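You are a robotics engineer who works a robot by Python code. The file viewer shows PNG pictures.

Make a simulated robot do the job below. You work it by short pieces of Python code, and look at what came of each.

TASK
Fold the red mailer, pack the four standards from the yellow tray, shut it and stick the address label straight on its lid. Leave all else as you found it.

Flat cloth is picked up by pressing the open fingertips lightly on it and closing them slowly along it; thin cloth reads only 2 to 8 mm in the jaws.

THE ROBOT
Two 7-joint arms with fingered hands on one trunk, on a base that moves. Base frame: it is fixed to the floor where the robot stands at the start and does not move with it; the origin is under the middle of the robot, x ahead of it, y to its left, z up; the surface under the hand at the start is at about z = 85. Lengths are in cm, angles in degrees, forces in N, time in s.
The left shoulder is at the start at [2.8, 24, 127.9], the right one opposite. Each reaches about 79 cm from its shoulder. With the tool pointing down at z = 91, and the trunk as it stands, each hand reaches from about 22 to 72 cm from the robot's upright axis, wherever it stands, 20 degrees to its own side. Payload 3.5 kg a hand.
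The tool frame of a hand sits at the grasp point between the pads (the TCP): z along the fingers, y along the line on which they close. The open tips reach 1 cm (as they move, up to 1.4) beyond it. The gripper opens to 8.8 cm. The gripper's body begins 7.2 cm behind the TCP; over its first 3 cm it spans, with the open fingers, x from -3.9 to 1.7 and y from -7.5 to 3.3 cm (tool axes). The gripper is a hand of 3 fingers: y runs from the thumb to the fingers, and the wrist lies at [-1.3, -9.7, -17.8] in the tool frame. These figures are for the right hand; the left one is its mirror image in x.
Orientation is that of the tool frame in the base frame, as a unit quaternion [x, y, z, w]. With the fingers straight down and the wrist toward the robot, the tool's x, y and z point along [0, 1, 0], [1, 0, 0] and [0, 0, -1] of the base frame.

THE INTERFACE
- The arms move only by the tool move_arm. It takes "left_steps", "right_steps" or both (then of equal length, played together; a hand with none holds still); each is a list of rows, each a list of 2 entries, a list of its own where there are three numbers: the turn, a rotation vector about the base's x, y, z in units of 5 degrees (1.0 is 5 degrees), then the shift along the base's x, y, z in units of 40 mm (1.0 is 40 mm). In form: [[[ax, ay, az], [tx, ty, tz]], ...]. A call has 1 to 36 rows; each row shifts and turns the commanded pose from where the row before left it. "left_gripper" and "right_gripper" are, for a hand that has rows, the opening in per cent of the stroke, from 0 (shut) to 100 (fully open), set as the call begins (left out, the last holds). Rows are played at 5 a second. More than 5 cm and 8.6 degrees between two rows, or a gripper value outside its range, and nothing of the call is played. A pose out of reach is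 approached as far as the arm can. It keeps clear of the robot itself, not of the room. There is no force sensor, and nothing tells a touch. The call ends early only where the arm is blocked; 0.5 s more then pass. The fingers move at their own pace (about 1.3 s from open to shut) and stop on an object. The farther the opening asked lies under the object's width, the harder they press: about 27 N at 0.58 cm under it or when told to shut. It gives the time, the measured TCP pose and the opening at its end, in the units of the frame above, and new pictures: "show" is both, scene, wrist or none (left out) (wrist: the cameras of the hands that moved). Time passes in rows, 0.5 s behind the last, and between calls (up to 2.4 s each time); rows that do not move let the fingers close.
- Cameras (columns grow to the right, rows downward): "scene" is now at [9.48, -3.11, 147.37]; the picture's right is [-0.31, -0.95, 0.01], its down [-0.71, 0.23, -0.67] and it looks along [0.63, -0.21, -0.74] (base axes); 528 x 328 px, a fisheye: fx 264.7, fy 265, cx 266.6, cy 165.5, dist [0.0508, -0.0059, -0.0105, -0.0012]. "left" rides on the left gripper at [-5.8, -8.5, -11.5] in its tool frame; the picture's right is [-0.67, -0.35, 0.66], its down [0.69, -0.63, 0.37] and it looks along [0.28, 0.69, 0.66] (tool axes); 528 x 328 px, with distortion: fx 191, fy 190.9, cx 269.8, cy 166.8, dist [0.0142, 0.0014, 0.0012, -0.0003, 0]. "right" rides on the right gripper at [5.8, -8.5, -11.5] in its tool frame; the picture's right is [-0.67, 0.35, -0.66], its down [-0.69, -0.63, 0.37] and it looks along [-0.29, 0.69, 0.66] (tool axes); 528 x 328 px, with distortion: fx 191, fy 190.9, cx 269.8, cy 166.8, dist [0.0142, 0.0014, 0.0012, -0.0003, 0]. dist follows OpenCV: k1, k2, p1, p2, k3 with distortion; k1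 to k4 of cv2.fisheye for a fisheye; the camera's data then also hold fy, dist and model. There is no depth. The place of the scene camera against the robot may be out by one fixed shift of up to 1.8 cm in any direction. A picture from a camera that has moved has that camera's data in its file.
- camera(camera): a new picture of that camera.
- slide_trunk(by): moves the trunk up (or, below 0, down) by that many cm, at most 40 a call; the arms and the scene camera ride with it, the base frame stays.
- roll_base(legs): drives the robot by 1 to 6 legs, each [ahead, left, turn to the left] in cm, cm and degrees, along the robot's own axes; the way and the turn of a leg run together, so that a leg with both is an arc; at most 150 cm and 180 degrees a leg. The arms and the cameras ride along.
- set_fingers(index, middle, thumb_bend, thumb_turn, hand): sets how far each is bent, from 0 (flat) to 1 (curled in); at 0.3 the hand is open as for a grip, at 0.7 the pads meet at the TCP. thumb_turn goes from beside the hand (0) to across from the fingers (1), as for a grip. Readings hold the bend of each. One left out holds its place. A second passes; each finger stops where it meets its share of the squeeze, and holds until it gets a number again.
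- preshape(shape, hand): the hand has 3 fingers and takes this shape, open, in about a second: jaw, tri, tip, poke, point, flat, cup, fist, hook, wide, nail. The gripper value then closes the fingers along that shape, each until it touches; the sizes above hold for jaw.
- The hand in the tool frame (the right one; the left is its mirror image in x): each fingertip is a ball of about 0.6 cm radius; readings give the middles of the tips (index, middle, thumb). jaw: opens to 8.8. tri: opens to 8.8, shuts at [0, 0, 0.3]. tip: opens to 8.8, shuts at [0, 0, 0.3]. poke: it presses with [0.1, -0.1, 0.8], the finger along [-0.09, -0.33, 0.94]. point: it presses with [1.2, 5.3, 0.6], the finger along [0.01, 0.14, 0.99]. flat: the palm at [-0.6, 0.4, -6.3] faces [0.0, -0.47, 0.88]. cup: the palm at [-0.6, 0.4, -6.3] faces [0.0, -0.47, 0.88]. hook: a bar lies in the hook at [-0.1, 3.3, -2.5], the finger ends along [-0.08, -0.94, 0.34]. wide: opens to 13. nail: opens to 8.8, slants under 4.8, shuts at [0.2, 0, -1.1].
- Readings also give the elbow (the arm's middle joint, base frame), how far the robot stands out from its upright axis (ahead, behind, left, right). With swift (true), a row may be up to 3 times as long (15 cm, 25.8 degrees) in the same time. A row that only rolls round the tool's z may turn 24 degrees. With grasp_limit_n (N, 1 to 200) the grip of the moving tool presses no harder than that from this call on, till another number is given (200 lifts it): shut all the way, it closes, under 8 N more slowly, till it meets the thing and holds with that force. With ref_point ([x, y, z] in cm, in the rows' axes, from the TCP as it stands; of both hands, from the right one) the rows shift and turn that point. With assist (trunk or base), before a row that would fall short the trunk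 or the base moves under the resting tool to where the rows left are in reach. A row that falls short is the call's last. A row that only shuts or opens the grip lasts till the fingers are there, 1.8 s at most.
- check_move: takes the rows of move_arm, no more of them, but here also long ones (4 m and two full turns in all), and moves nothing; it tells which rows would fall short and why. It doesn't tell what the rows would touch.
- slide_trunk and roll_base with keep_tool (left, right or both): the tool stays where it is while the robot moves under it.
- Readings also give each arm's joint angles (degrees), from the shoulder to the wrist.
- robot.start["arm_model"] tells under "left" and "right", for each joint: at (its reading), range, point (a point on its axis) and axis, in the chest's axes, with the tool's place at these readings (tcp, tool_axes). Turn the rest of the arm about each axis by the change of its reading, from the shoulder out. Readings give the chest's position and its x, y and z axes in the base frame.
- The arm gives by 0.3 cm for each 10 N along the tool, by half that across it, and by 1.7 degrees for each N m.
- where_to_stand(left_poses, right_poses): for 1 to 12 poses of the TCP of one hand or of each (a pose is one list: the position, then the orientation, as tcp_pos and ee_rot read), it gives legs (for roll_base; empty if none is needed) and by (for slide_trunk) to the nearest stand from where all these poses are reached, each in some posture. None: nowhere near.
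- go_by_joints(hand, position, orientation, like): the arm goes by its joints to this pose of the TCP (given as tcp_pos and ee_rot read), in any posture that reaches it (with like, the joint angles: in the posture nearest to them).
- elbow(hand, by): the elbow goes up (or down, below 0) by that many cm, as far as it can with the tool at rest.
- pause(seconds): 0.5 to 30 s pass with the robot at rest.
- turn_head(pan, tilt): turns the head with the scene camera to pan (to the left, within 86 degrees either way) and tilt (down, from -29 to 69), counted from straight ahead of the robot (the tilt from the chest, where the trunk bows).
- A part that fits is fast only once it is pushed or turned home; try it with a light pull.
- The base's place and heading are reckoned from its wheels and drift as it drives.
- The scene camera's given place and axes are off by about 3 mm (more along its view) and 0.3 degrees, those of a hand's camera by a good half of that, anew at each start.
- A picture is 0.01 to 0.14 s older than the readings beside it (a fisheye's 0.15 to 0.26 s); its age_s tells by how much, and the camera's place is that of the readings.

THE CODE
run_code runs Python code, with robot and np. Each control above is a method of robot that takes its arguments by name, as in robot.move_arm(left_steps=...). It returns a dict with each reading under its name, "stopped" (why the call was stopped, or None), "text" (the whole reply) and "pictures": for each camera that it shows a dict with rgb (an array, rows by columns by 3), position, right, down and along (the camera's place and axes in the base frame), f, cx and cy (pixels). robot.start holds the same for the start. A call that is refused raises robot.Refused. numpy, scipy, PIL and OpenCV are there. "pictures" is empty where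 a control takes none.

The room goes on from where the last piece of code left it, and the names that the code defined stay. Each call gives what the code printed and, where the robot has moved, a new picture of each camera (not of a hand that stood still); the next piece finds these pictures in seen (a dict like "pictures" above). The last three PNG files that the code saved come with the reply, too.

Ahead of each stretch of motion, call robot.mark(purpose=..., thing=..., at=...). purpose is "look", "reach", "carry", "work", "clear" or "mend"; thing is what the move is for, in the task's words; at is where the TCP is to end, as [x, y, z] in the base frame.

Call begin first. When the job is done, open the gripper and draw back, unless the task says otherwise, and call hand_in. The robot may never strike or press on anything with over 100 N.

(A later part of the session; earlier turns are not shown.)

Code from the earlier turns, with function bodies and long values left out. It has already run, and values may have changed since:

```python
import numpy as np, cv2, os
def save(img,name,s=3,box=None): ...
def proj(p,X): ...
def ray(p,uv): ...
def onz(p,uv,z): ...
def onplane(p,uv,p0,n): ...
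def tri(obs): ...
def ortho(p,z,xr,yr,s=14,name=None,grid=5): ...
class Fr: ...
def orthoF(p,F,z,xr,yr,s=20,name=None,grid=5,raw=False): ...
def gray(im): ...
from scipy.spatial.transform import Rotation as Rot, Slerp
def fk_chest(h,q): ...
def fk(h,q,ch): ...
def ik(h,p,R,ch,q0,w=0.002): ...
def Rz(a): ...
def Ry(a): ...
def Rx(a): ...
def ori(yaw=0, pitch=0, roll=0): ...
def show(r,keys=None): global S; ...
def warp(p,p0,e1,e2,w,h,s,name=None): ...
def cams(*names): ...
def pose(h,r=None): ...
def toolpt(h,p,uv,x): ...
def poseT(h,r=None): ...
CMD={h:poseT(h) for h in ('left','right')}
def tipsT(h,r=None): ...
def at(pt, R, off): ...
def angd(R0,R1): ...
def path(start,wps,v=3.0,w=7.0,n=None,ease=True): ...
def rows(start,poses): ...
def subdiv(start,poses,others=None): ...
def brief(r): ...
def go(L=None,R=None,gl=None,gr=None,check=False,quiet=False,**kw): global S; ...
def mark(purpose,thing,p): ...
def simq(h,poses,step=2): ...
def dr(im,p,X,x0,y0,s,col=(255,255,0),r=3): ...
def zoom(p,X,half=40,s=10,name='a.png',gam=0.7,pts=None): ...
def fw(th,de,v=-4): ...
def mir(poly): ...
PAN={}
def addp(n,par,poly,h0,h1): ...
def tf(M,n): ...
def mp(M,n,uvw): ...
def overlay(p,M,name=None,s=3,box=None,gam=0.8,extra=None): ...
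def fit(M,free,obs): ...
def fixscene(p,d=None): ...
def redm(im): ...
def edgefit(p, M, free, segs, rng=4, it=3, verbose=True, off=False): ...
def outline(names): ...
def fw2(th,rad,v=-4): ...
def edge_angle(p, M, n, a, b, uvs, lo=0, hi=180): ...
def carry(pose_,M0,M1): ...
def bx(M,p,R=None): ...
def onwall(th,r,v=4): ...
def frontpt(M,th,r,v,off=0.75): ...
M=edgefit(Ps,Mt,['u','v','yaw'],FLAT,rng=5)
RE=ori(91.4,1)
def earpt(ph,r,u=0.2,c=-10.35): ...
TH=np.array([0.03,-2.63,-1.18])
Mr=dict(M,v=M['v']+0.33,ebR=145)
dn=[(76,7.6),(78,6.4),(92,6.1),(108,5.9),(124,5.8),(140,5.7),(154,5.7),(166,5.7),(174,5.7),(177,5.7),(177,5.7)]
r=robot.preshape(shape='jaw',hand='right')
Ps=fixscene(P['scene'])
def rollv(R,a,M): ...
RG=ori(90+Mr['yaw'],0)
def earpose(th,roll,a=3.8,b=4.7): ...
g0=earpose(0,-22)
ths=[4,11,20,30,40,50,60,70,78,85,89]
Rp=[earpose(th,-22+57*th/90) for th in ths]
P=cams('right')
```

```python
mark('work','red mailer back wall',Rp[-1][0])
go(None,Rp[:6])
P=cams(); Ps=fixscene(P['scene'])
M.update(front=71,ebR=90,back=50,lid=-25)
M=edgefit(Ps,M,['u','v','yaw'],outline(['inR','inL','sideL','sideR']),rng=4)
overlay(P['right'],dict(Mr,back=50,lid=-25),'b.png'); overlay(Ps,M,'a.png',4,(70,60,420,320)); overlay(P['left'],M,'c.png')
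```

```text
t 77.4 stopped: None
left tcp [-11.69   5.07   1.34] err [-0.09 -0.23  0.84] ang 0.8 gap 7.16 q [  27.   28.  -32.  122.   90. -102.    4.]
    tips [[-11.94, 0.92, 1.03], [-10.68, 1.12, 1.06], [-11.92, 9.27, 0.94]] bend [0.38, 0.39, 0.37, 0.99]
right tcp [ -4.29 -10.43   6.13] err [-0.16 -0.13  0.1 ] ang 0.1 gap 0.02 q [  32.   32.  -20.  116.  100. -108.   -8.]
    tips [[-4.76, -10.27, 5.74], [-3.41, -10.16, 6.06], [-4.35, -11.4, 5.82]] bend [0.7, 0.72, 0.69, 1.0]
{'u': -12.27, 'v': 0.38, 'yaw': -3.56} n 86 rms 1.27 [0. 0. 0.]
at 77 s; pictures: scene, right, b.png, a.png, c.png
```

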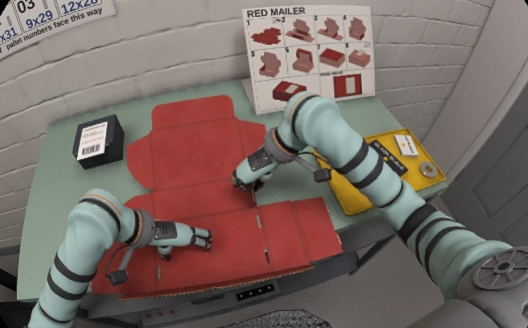

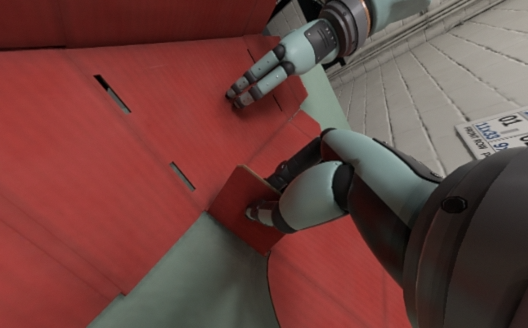

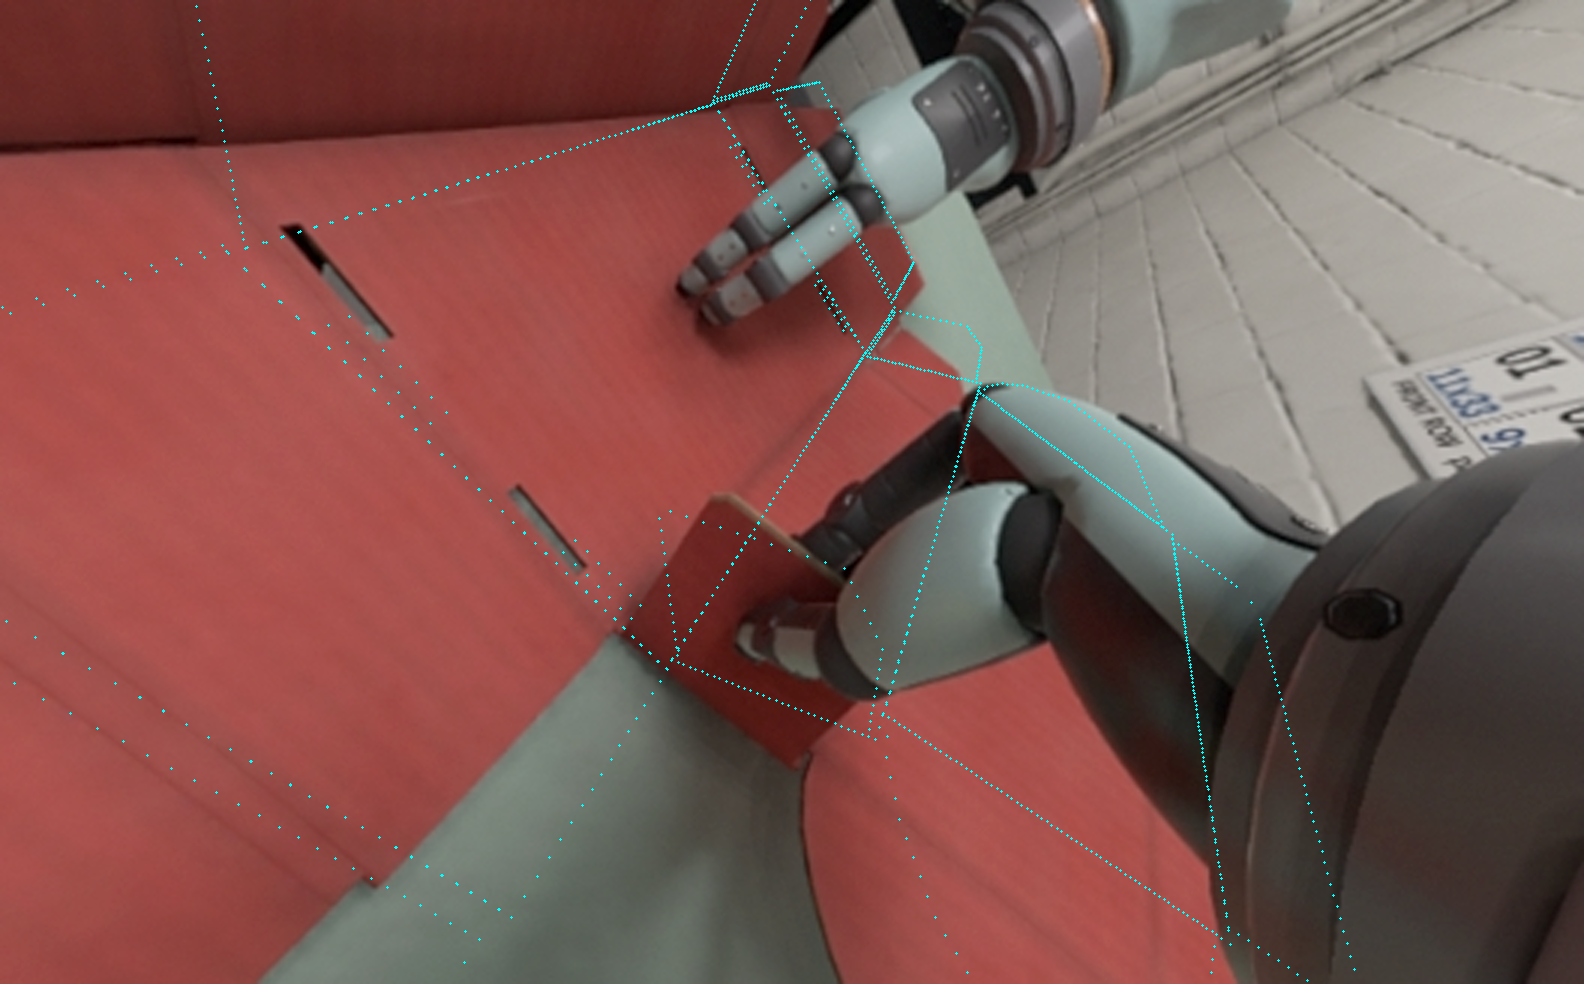

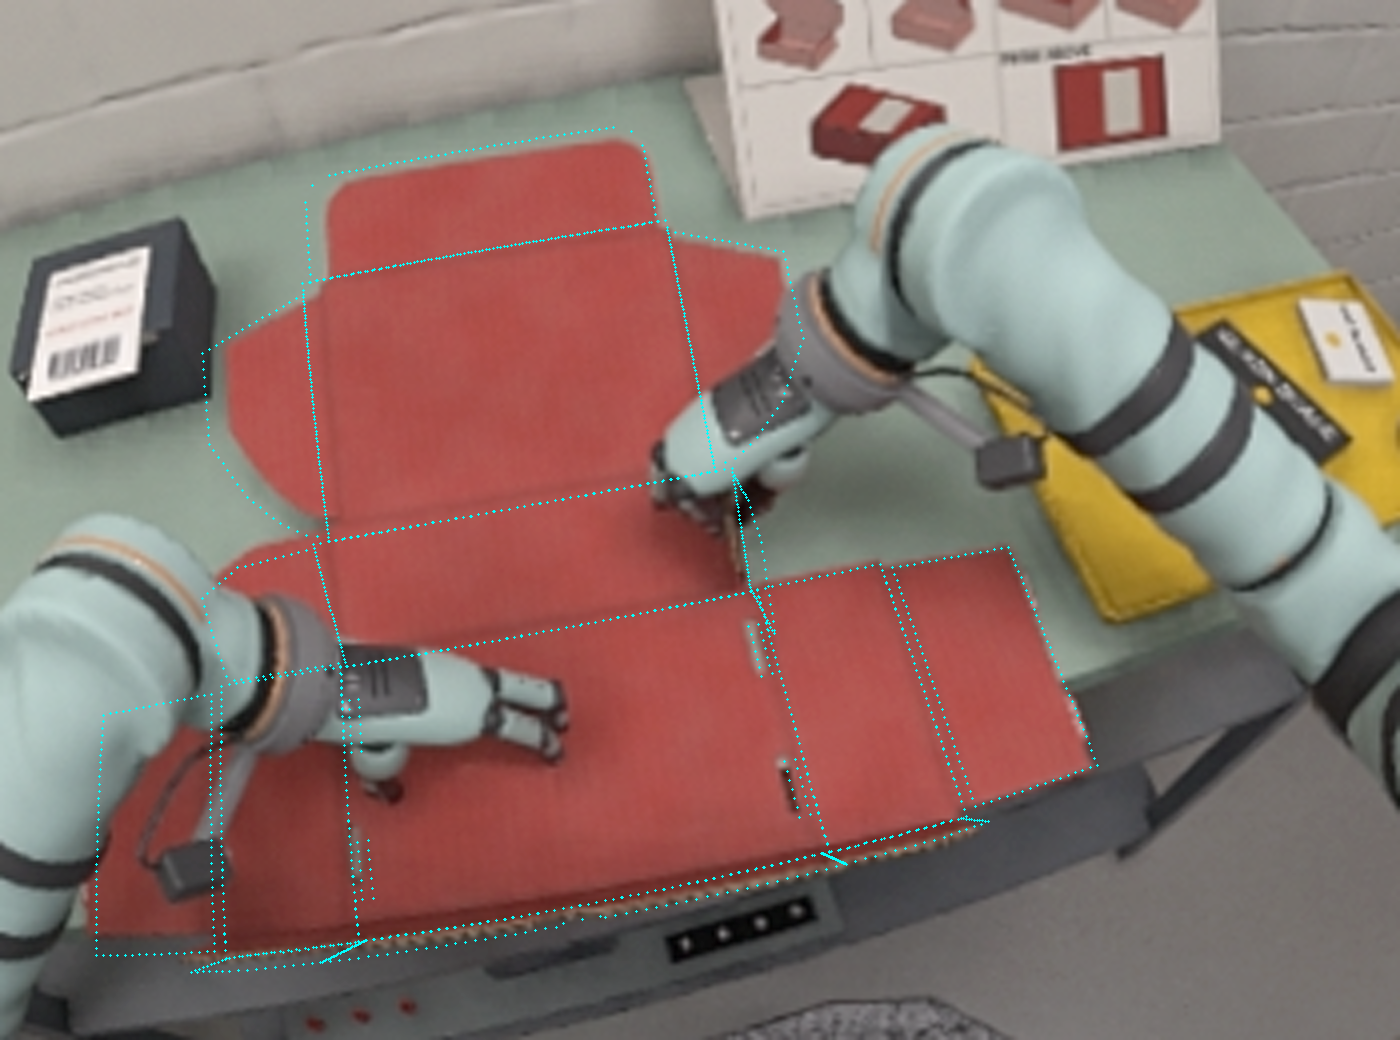

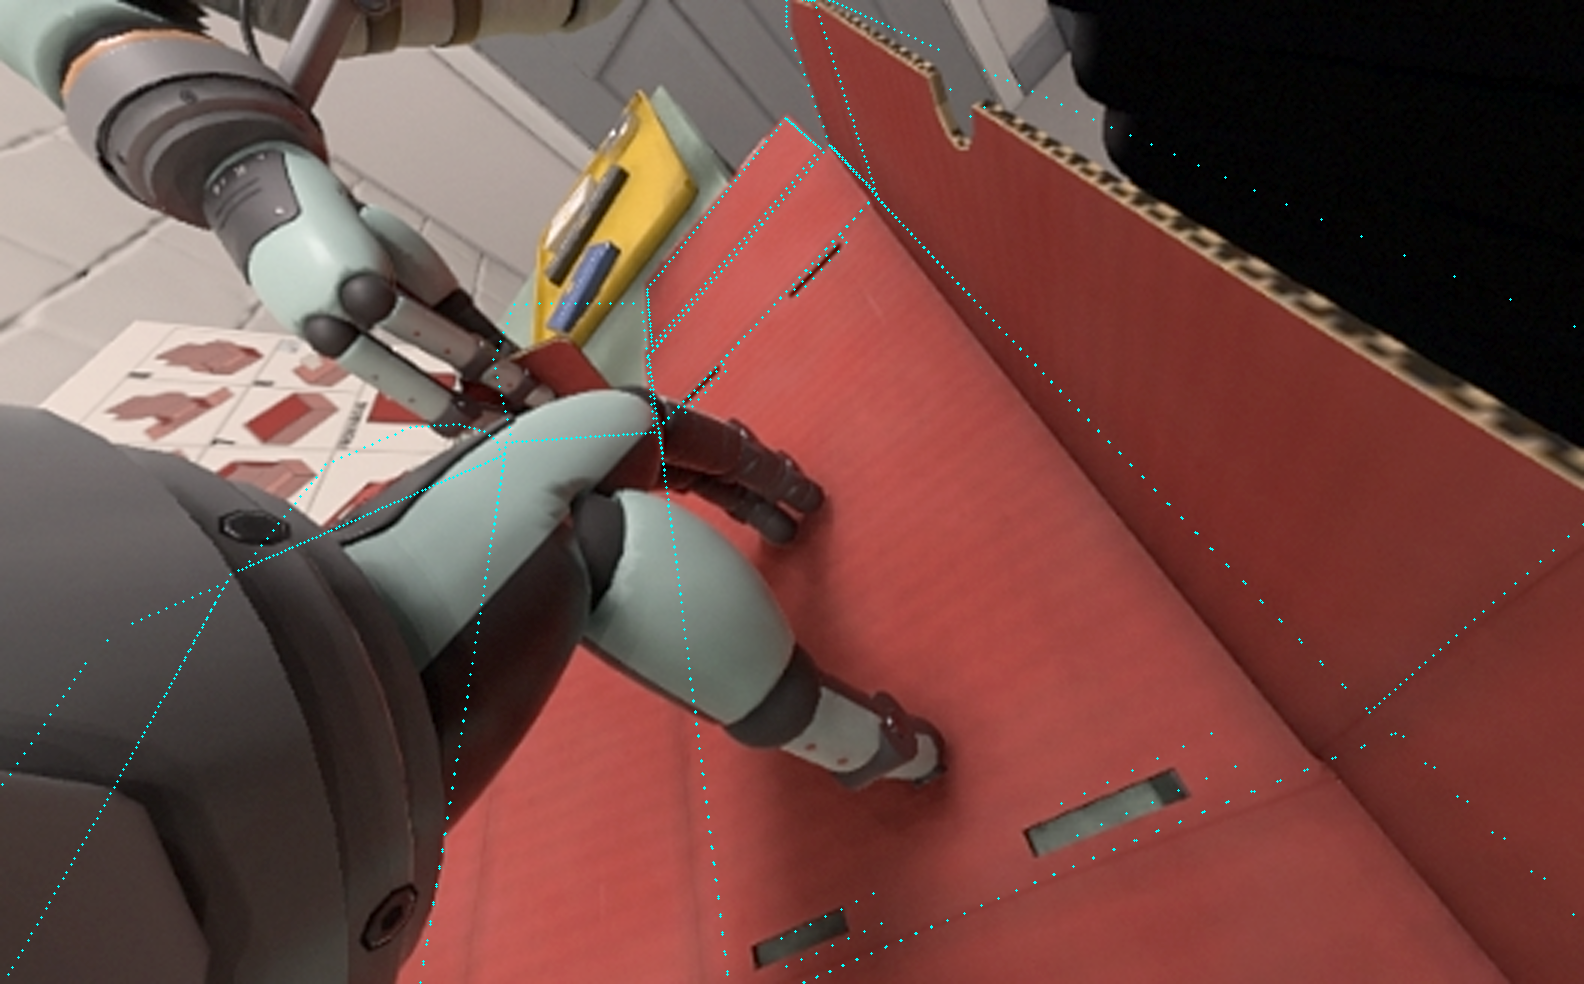

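```python
def tf(M,n):
    if n=='base': return Rz(M['yaw'])@Ry(M.get('ty',0))@Rx(M.get('tx',0)),np.array([M['u'],M['v'],0.12+M.get('w',0)])
    R,t=tf(M,PAN[n]['par']); Q=Rot.from_rotvec(PAN[n]['ax']*np.radians(M[n])).as_matrix(); h=PAN[n]['h0']
    return R@Q,R@(h-Q@h)+t
for k in ('w','tx','ty'): M[k]=0.; Mr[k]=0.
sc=lambda x,y,x0=70,y0=60,s=4:(x0+(x+.5)/s-.5,y0+(y+.5)/s-.5)
h3=lambda x,y:((x+.5)/3-.5,(y+.5)/3-.5)
obs=[(P['right'],'base',(-5.45,-10.97,.1),h3(288,228)),(P['right'],'base',(-2.45,-10.97,.1),h3(387,337)),(P['right'],'base',(2.45,-10.97,.1),h3(514,489)),(P['right'],'base',(5.45,-10.97,.1),h3(584,569)),
 (P['left'],'base',(-2.45,10.97,.1),h3(1028,843)),(P['left'],'base',(-5.45,10.97,.1),h3(1182,781)),(P['left'],'base',(2.45,10.97,.1),h3(846,918)),(P['left'],'base',(5.45,10.97,.1),h3(755,957)),
 (P['left'],'base',(-5.45,-10.97,.1),h3(841,243)),(P['left'],'base',(-2.45,-10.97,.1),h3(791,295)),
 (P['right'],'ebR',(7.75,-18.1),h3(716,495)),(P['right'],'ebR',(14.35,-11.3),h3(800,768)),
 (Ps,'flL',(26.2,16.6),sc(228,343)),(Ps,'flR',(26.2,-16.6),sc(781,258)),(Ps,'lid',(29.15,10.2),sc(326,288)),(Ps,'lid',(29.15,-10.2),sc(660,226)),(Ps,'lid',(14.6,11),sc(325,523)),(Ps,'tuck',(35.55,8.4),sc(352,183)),(Ps,'tuck',(35.55,-8.4),sc(618,139))]
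M2=fit(dict(M,back=30,lid=-8),['u','v','yaw','w','tx','ty','back','lid','ebR','tuck'],obs)
overlay(P['right'],M2,'b.png'); overlay(Ps,M2,'a.png',4,(70,60,420,320)); overlay(P['left'],M2,'c.png')
```

```text
{'u': -11.7, 'v': 0.47, 'yaw': -4.86, 'w': 0.22, 'tx': -0.87, 'ty': -1.01, 'back': 25.91, 'lid': -6.24, 'ebR': 96.42, 'tuck': 2.8} res [-2.3 -1.1 -2.3  0.7  0.1  2.2 -0.   2.8  2.2  0.8  1.2  0.8 -0.4  2.2 -0.8  2.3 -2.2 -0.5 -2.3 -0.8 -0.4 -0.4  0.1  1.4  0.7  1.  -0.8 -0.9  0.8 -1.3  0.9
  0.1  1.9 -0.1  0.   0.1  0.2 -0.1]
at 77 s; pictures: b.png, a.png, c.png
```

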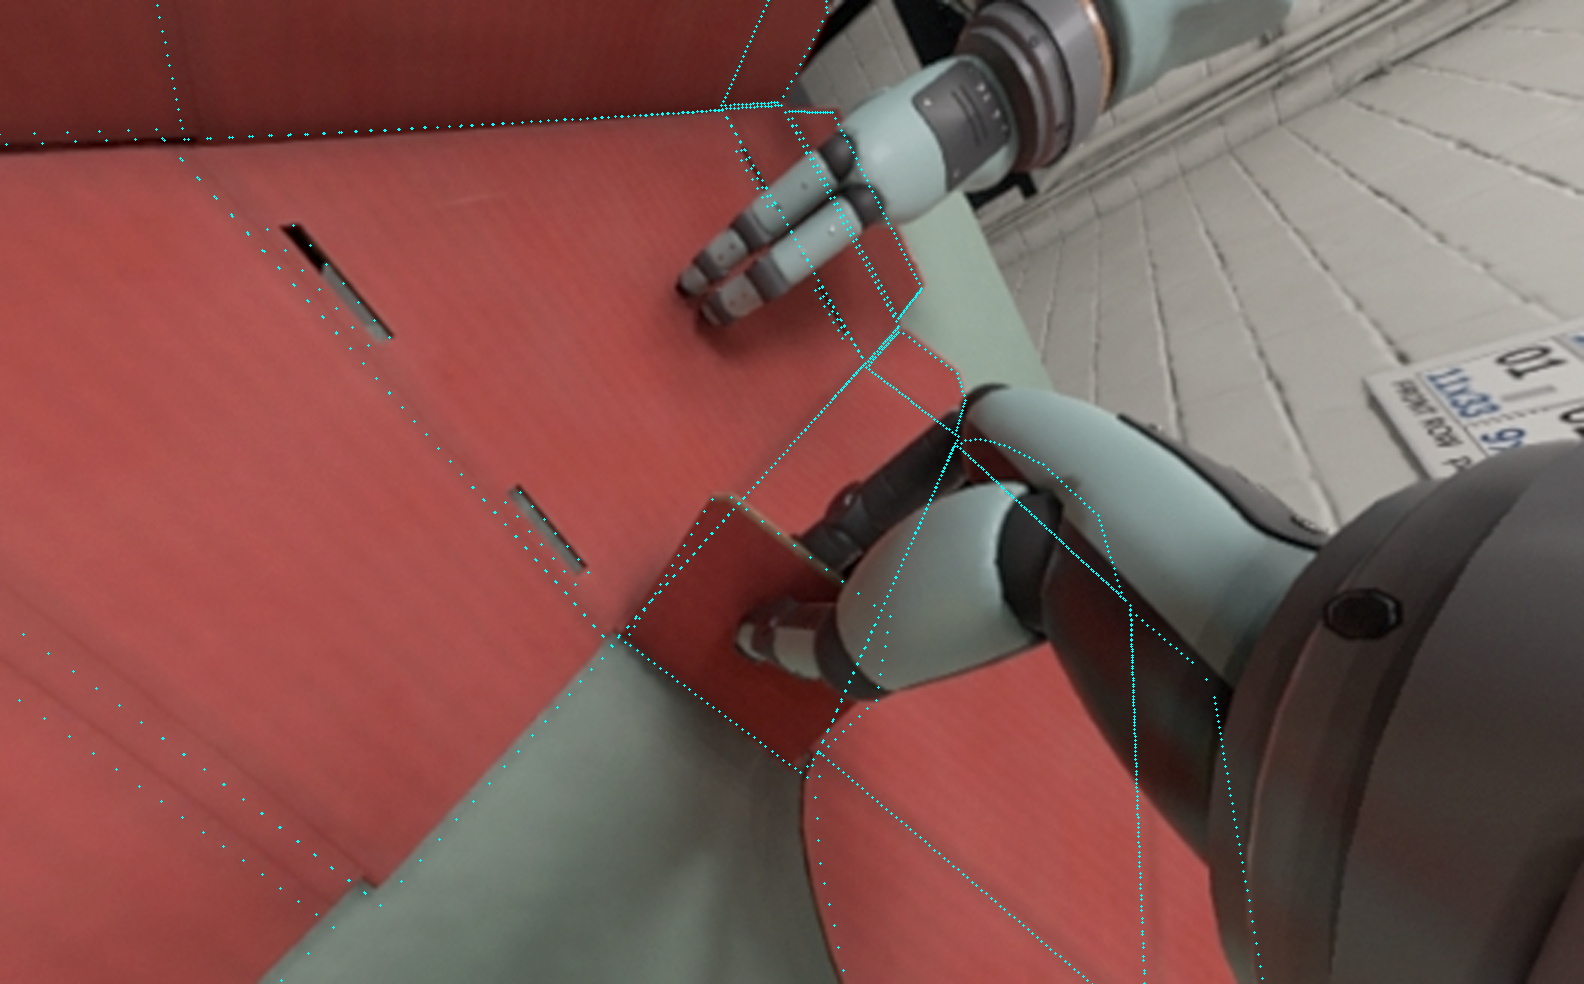

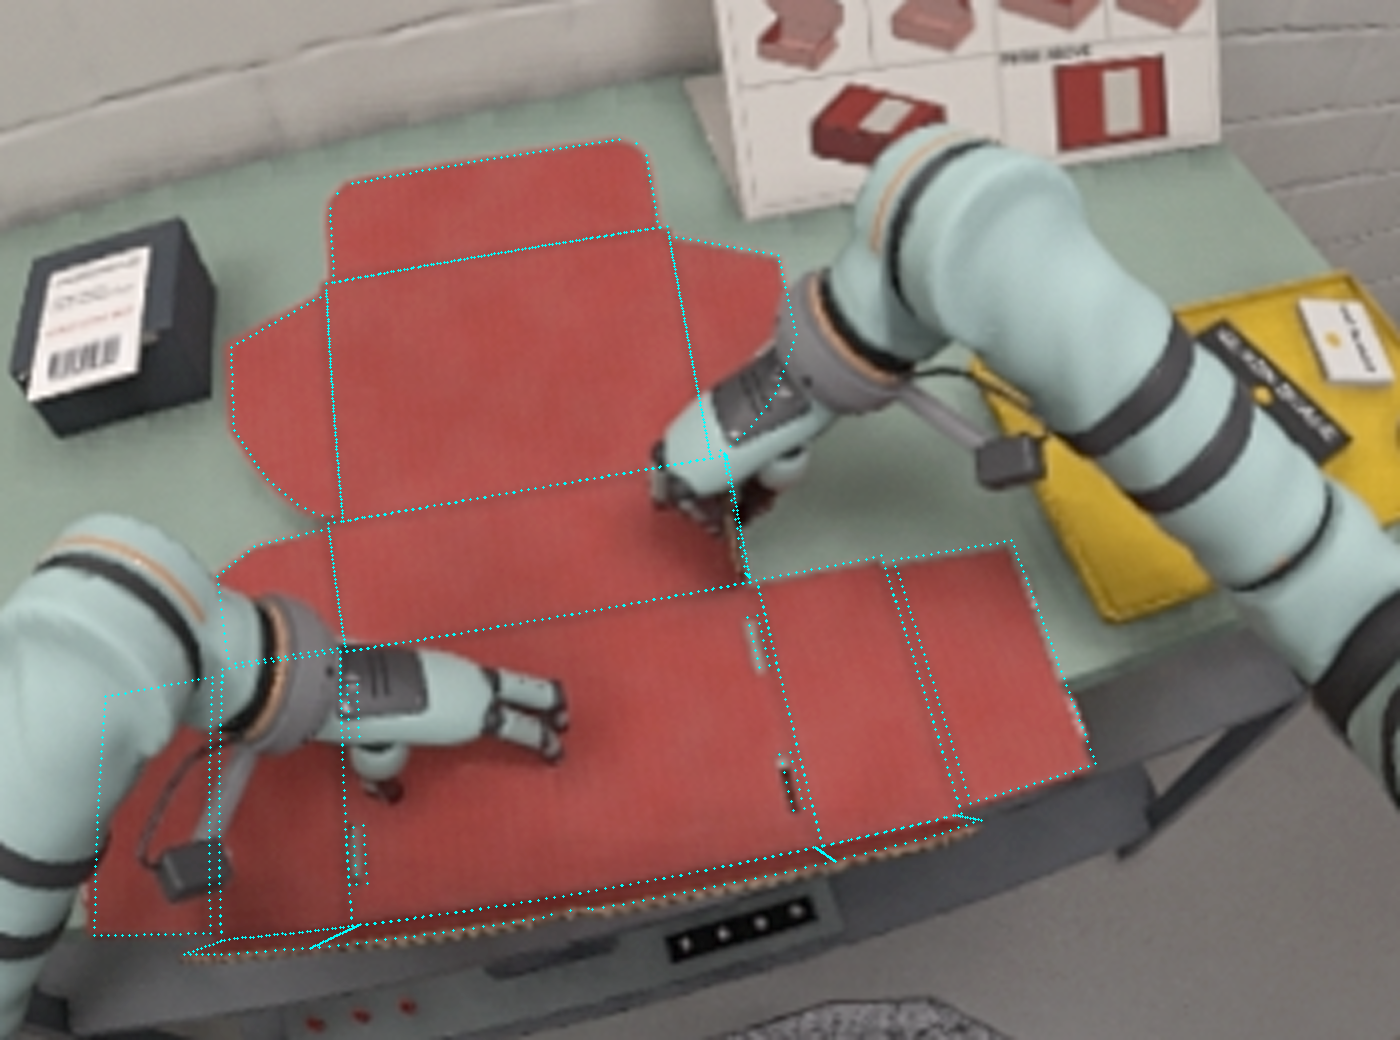

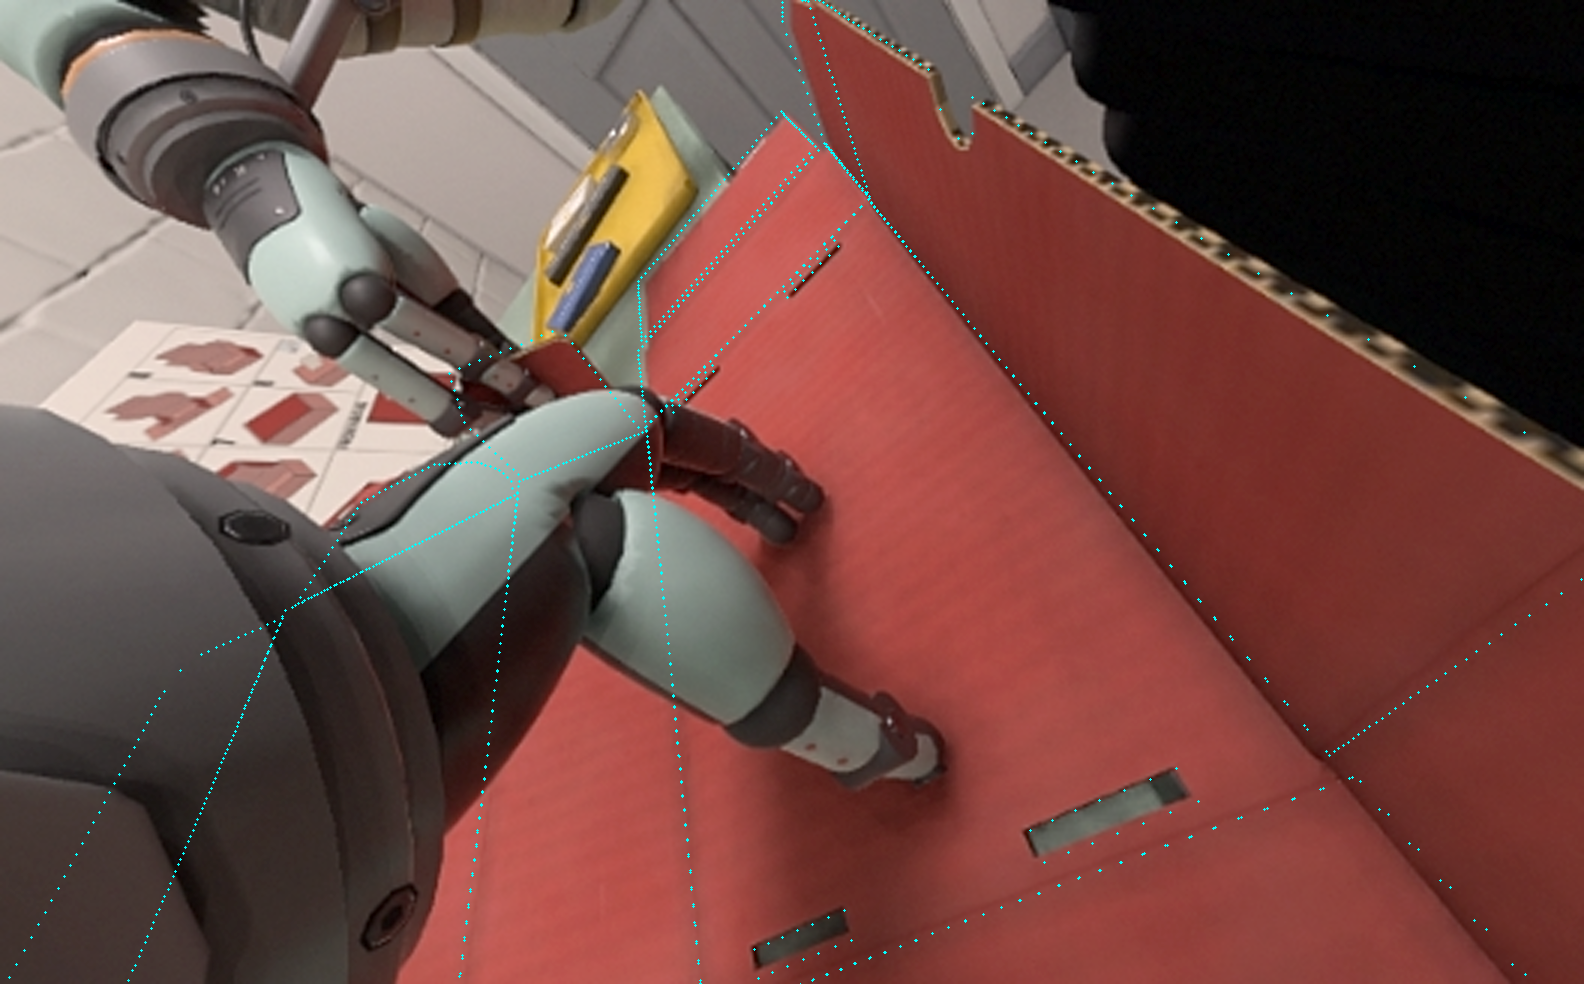

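```python
def rel(M,n,pose_):
    R,t=tf(M,n); return (R.T@(pose_[0]-t),R.T@pose_[1])
def ab(M,n,rp):
    R,t=tf(M,n); return (R@rp[0]+t,R@rp[1])
def mix(A,B_,s): return {k:A[k]+(B_[k]-A[k])*s for k in A}
GR=rel(M2,'ebR',CMD['right'])
M3=dict(M2,u=-10.8,v=0.55,yaw=0.5,w=0.0,tx=0,ty=0,ebR=92,back=66)
Rp=[ab(mix(M2,M3,s),'ebR',GR) for s in (0.06,0.18,0.33,0.5,0.67,0.83,0.95,1.0)]
go(None,Rp,check=True); print(Rp[-1])
mark('work','red mailer back wall',Rp[-1][0])
go(None,Rp)
P=cams(); Ps=fixscene(P['scene'])
overlay(P['right'],M3,'b.png'); overlay(Ps,M3,'a.png',4,(70,40,420,320)); overlay(P['left'],M3,'c.png')
```

```text
right 8 rows; max step 0.4 cm 6.8 deg
every row is in reach
right fingertips at the last pose, as now bent (base frame): [[44.3, -39.7, 89.5], [45.1, -39.8, 90.7], [44.4, -40.8, 89.9]]
(array([-5.94, -9.93,  4.96]), array([[-0.64, -0.17,  0.74],
       [-0.13,  0.98,  0.11],
       [-0.75, -0.03, -0.66]]))
t 79.5 stopped: None
left tcp [-11.69   5.33   1.23] err [-0.09  0.03  0.73] ang 0.8 gap 7.06 q [  27.   28.  -32.  121.   90. -102.    4.]
    tips [[-11.92, 1.18, 0.92], [-10.43, 1.31, 0.94], [-11.97, 9.51, 0.89]] bend [0.38, 0.38, 0.38, 0.99]
right tcp [ -6.09 -10.06   5.45] err [-0.16 -0.13  0.49] ang 0.5 gap 0.04 q [  6.  21. -15. 134.  68. -84. -57.]
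    tips [[-5.99, -9.78, 5.13], [-5.44, -9.63, 6.03], [-5.61, -10.89, 5.51]] bend [0.71, 0.72, 0.68, 1.0]
at 79 s; pictures: scene, right, b.png, a.png, c.png
```

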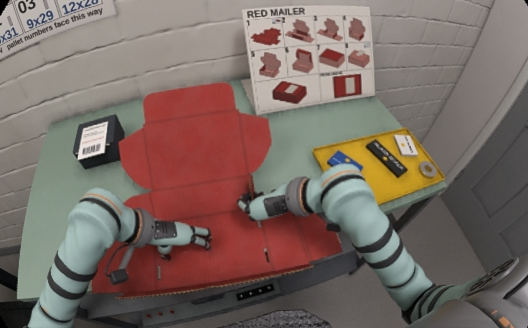

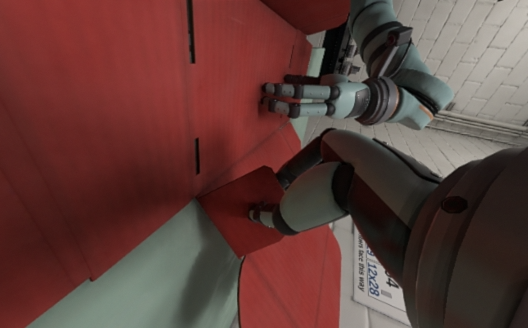

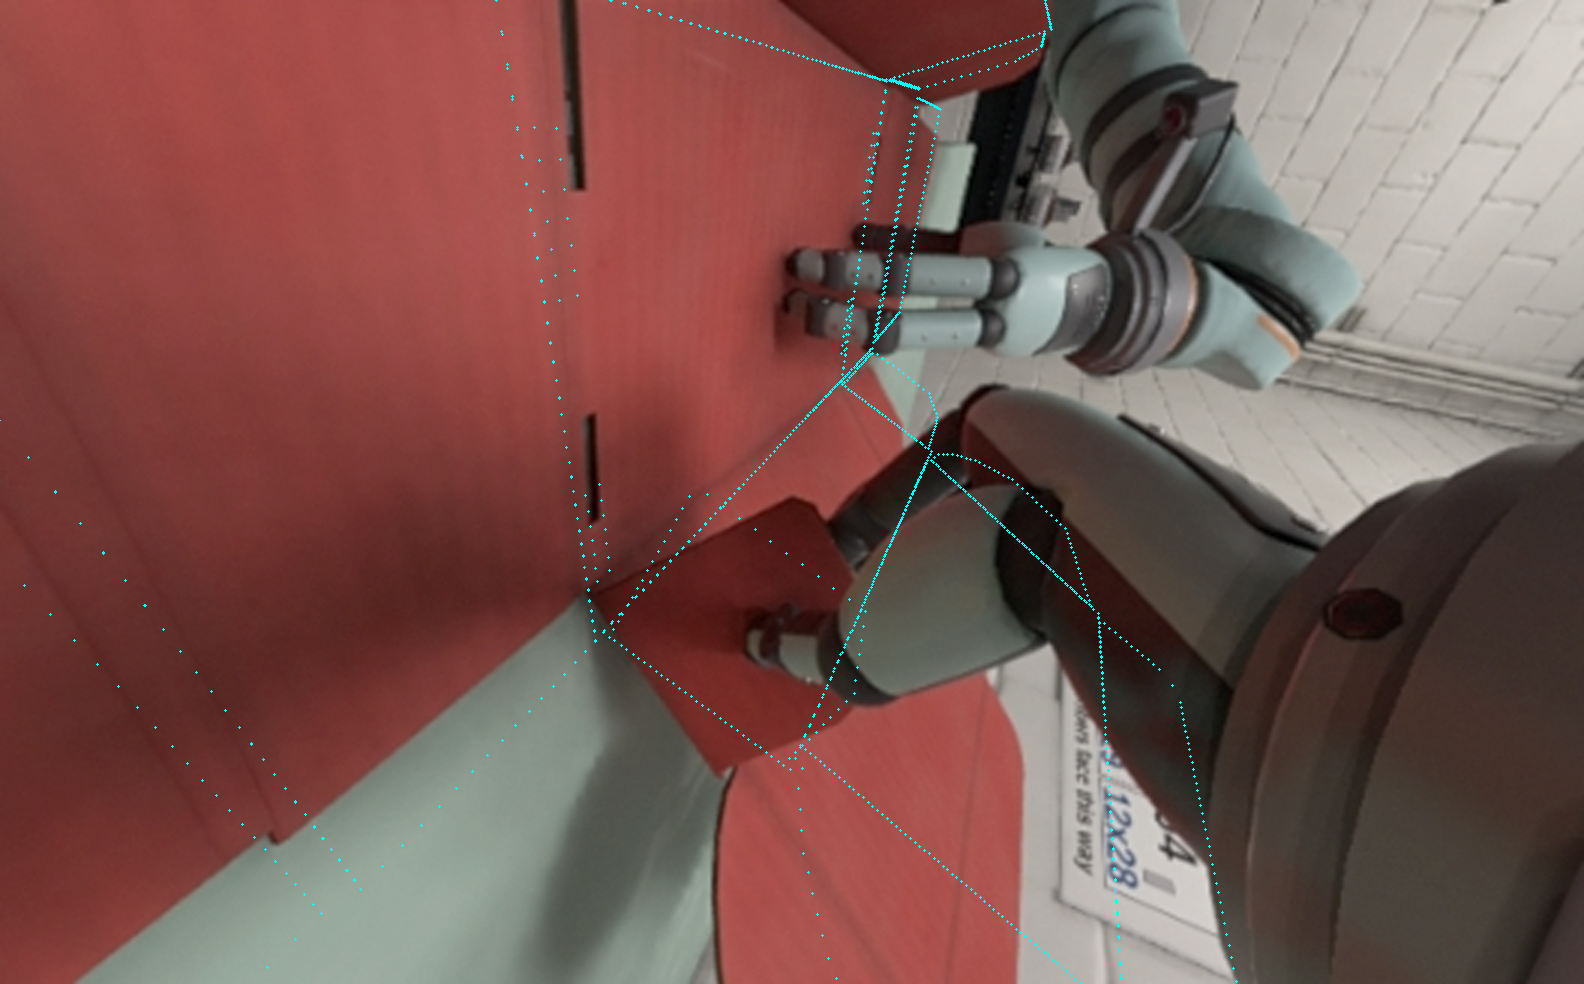

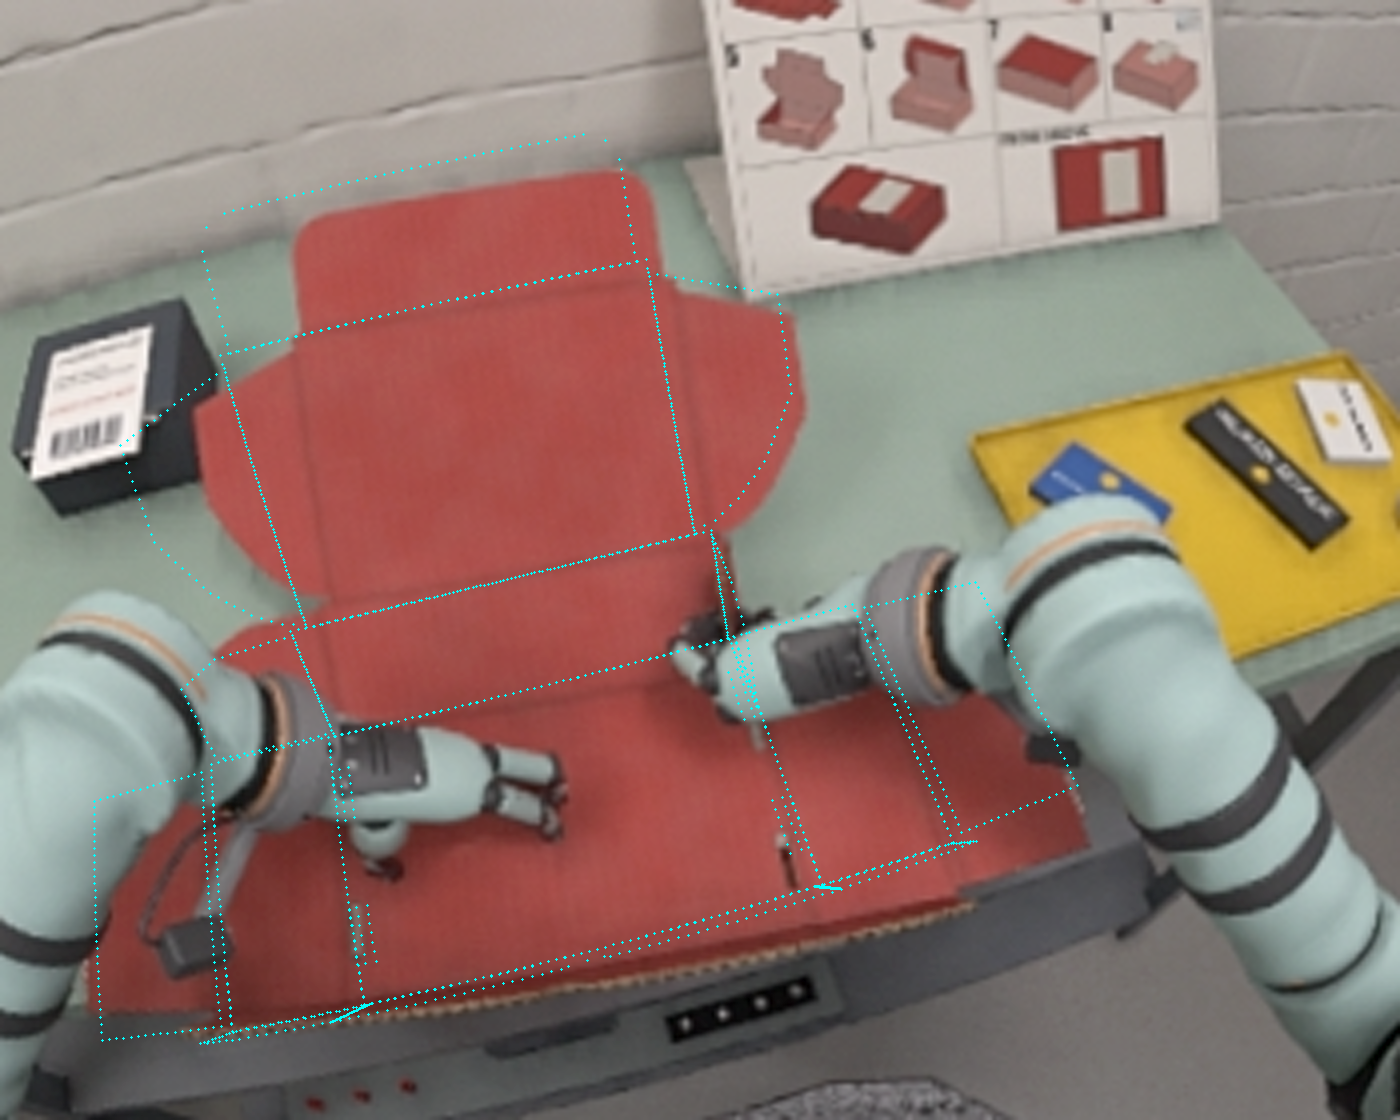

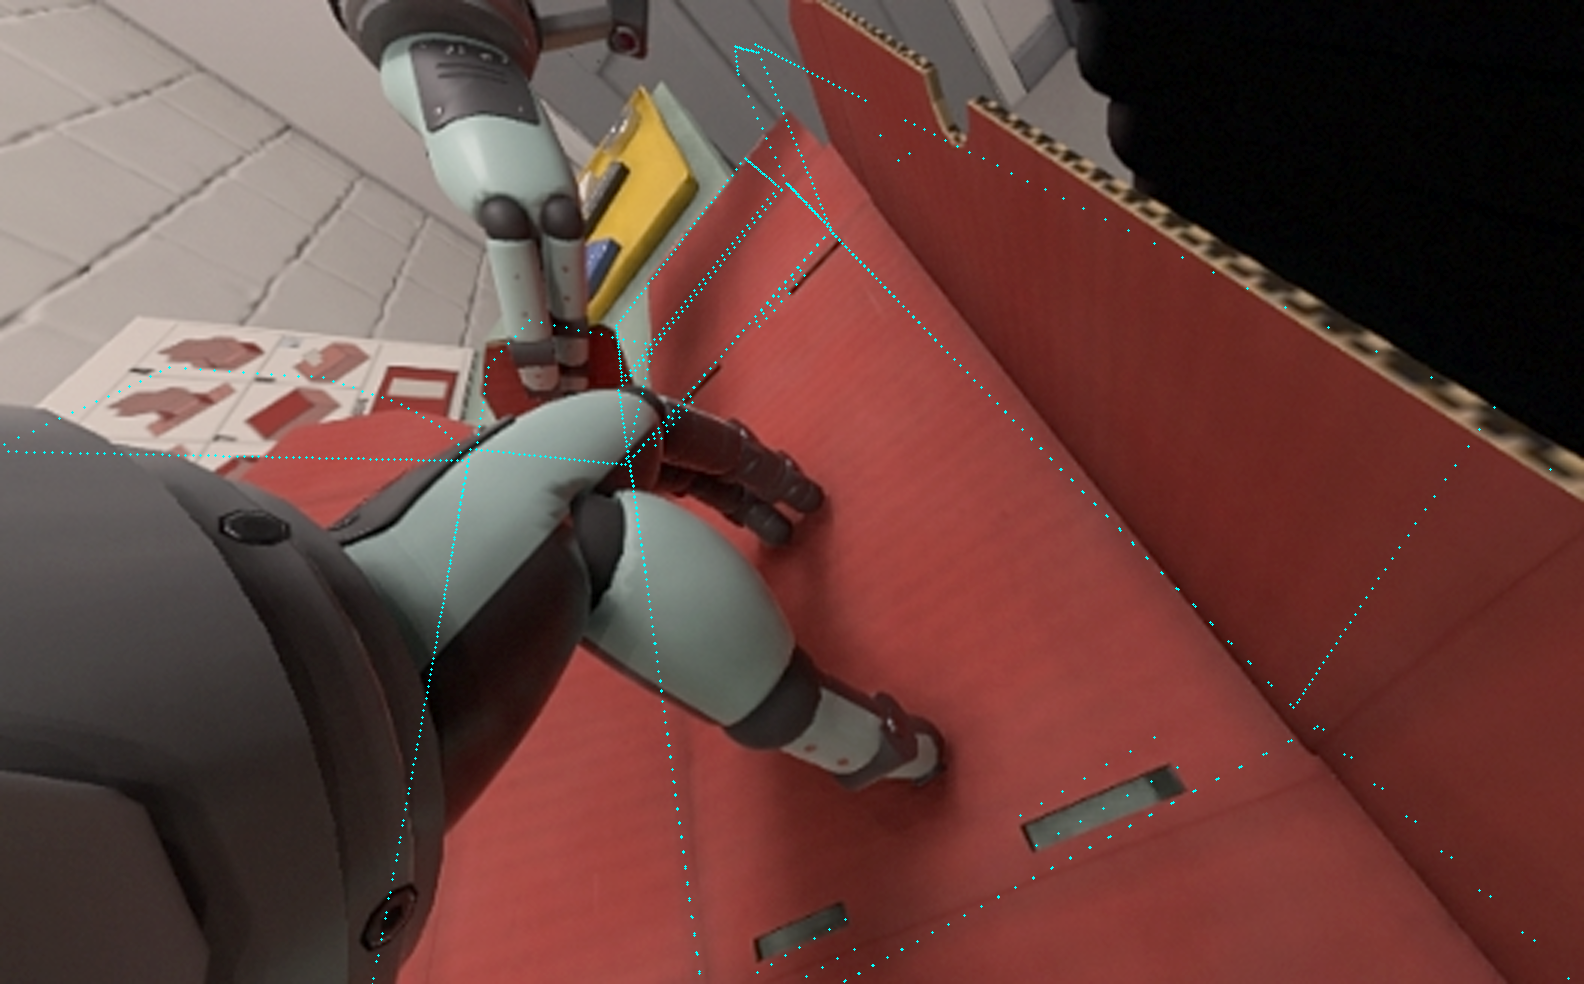

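```python
P=cams('scene','left','right'); Ps=fixscene(P['scene'])
save(P['scene']['rgb'],'a.png',3); save(P['left']['rgb'],'b.png',3); save(P['right']['rgb'],'c.png',3)
```

```text
at 79 s; pictures: a.png, b.png, c.png
```

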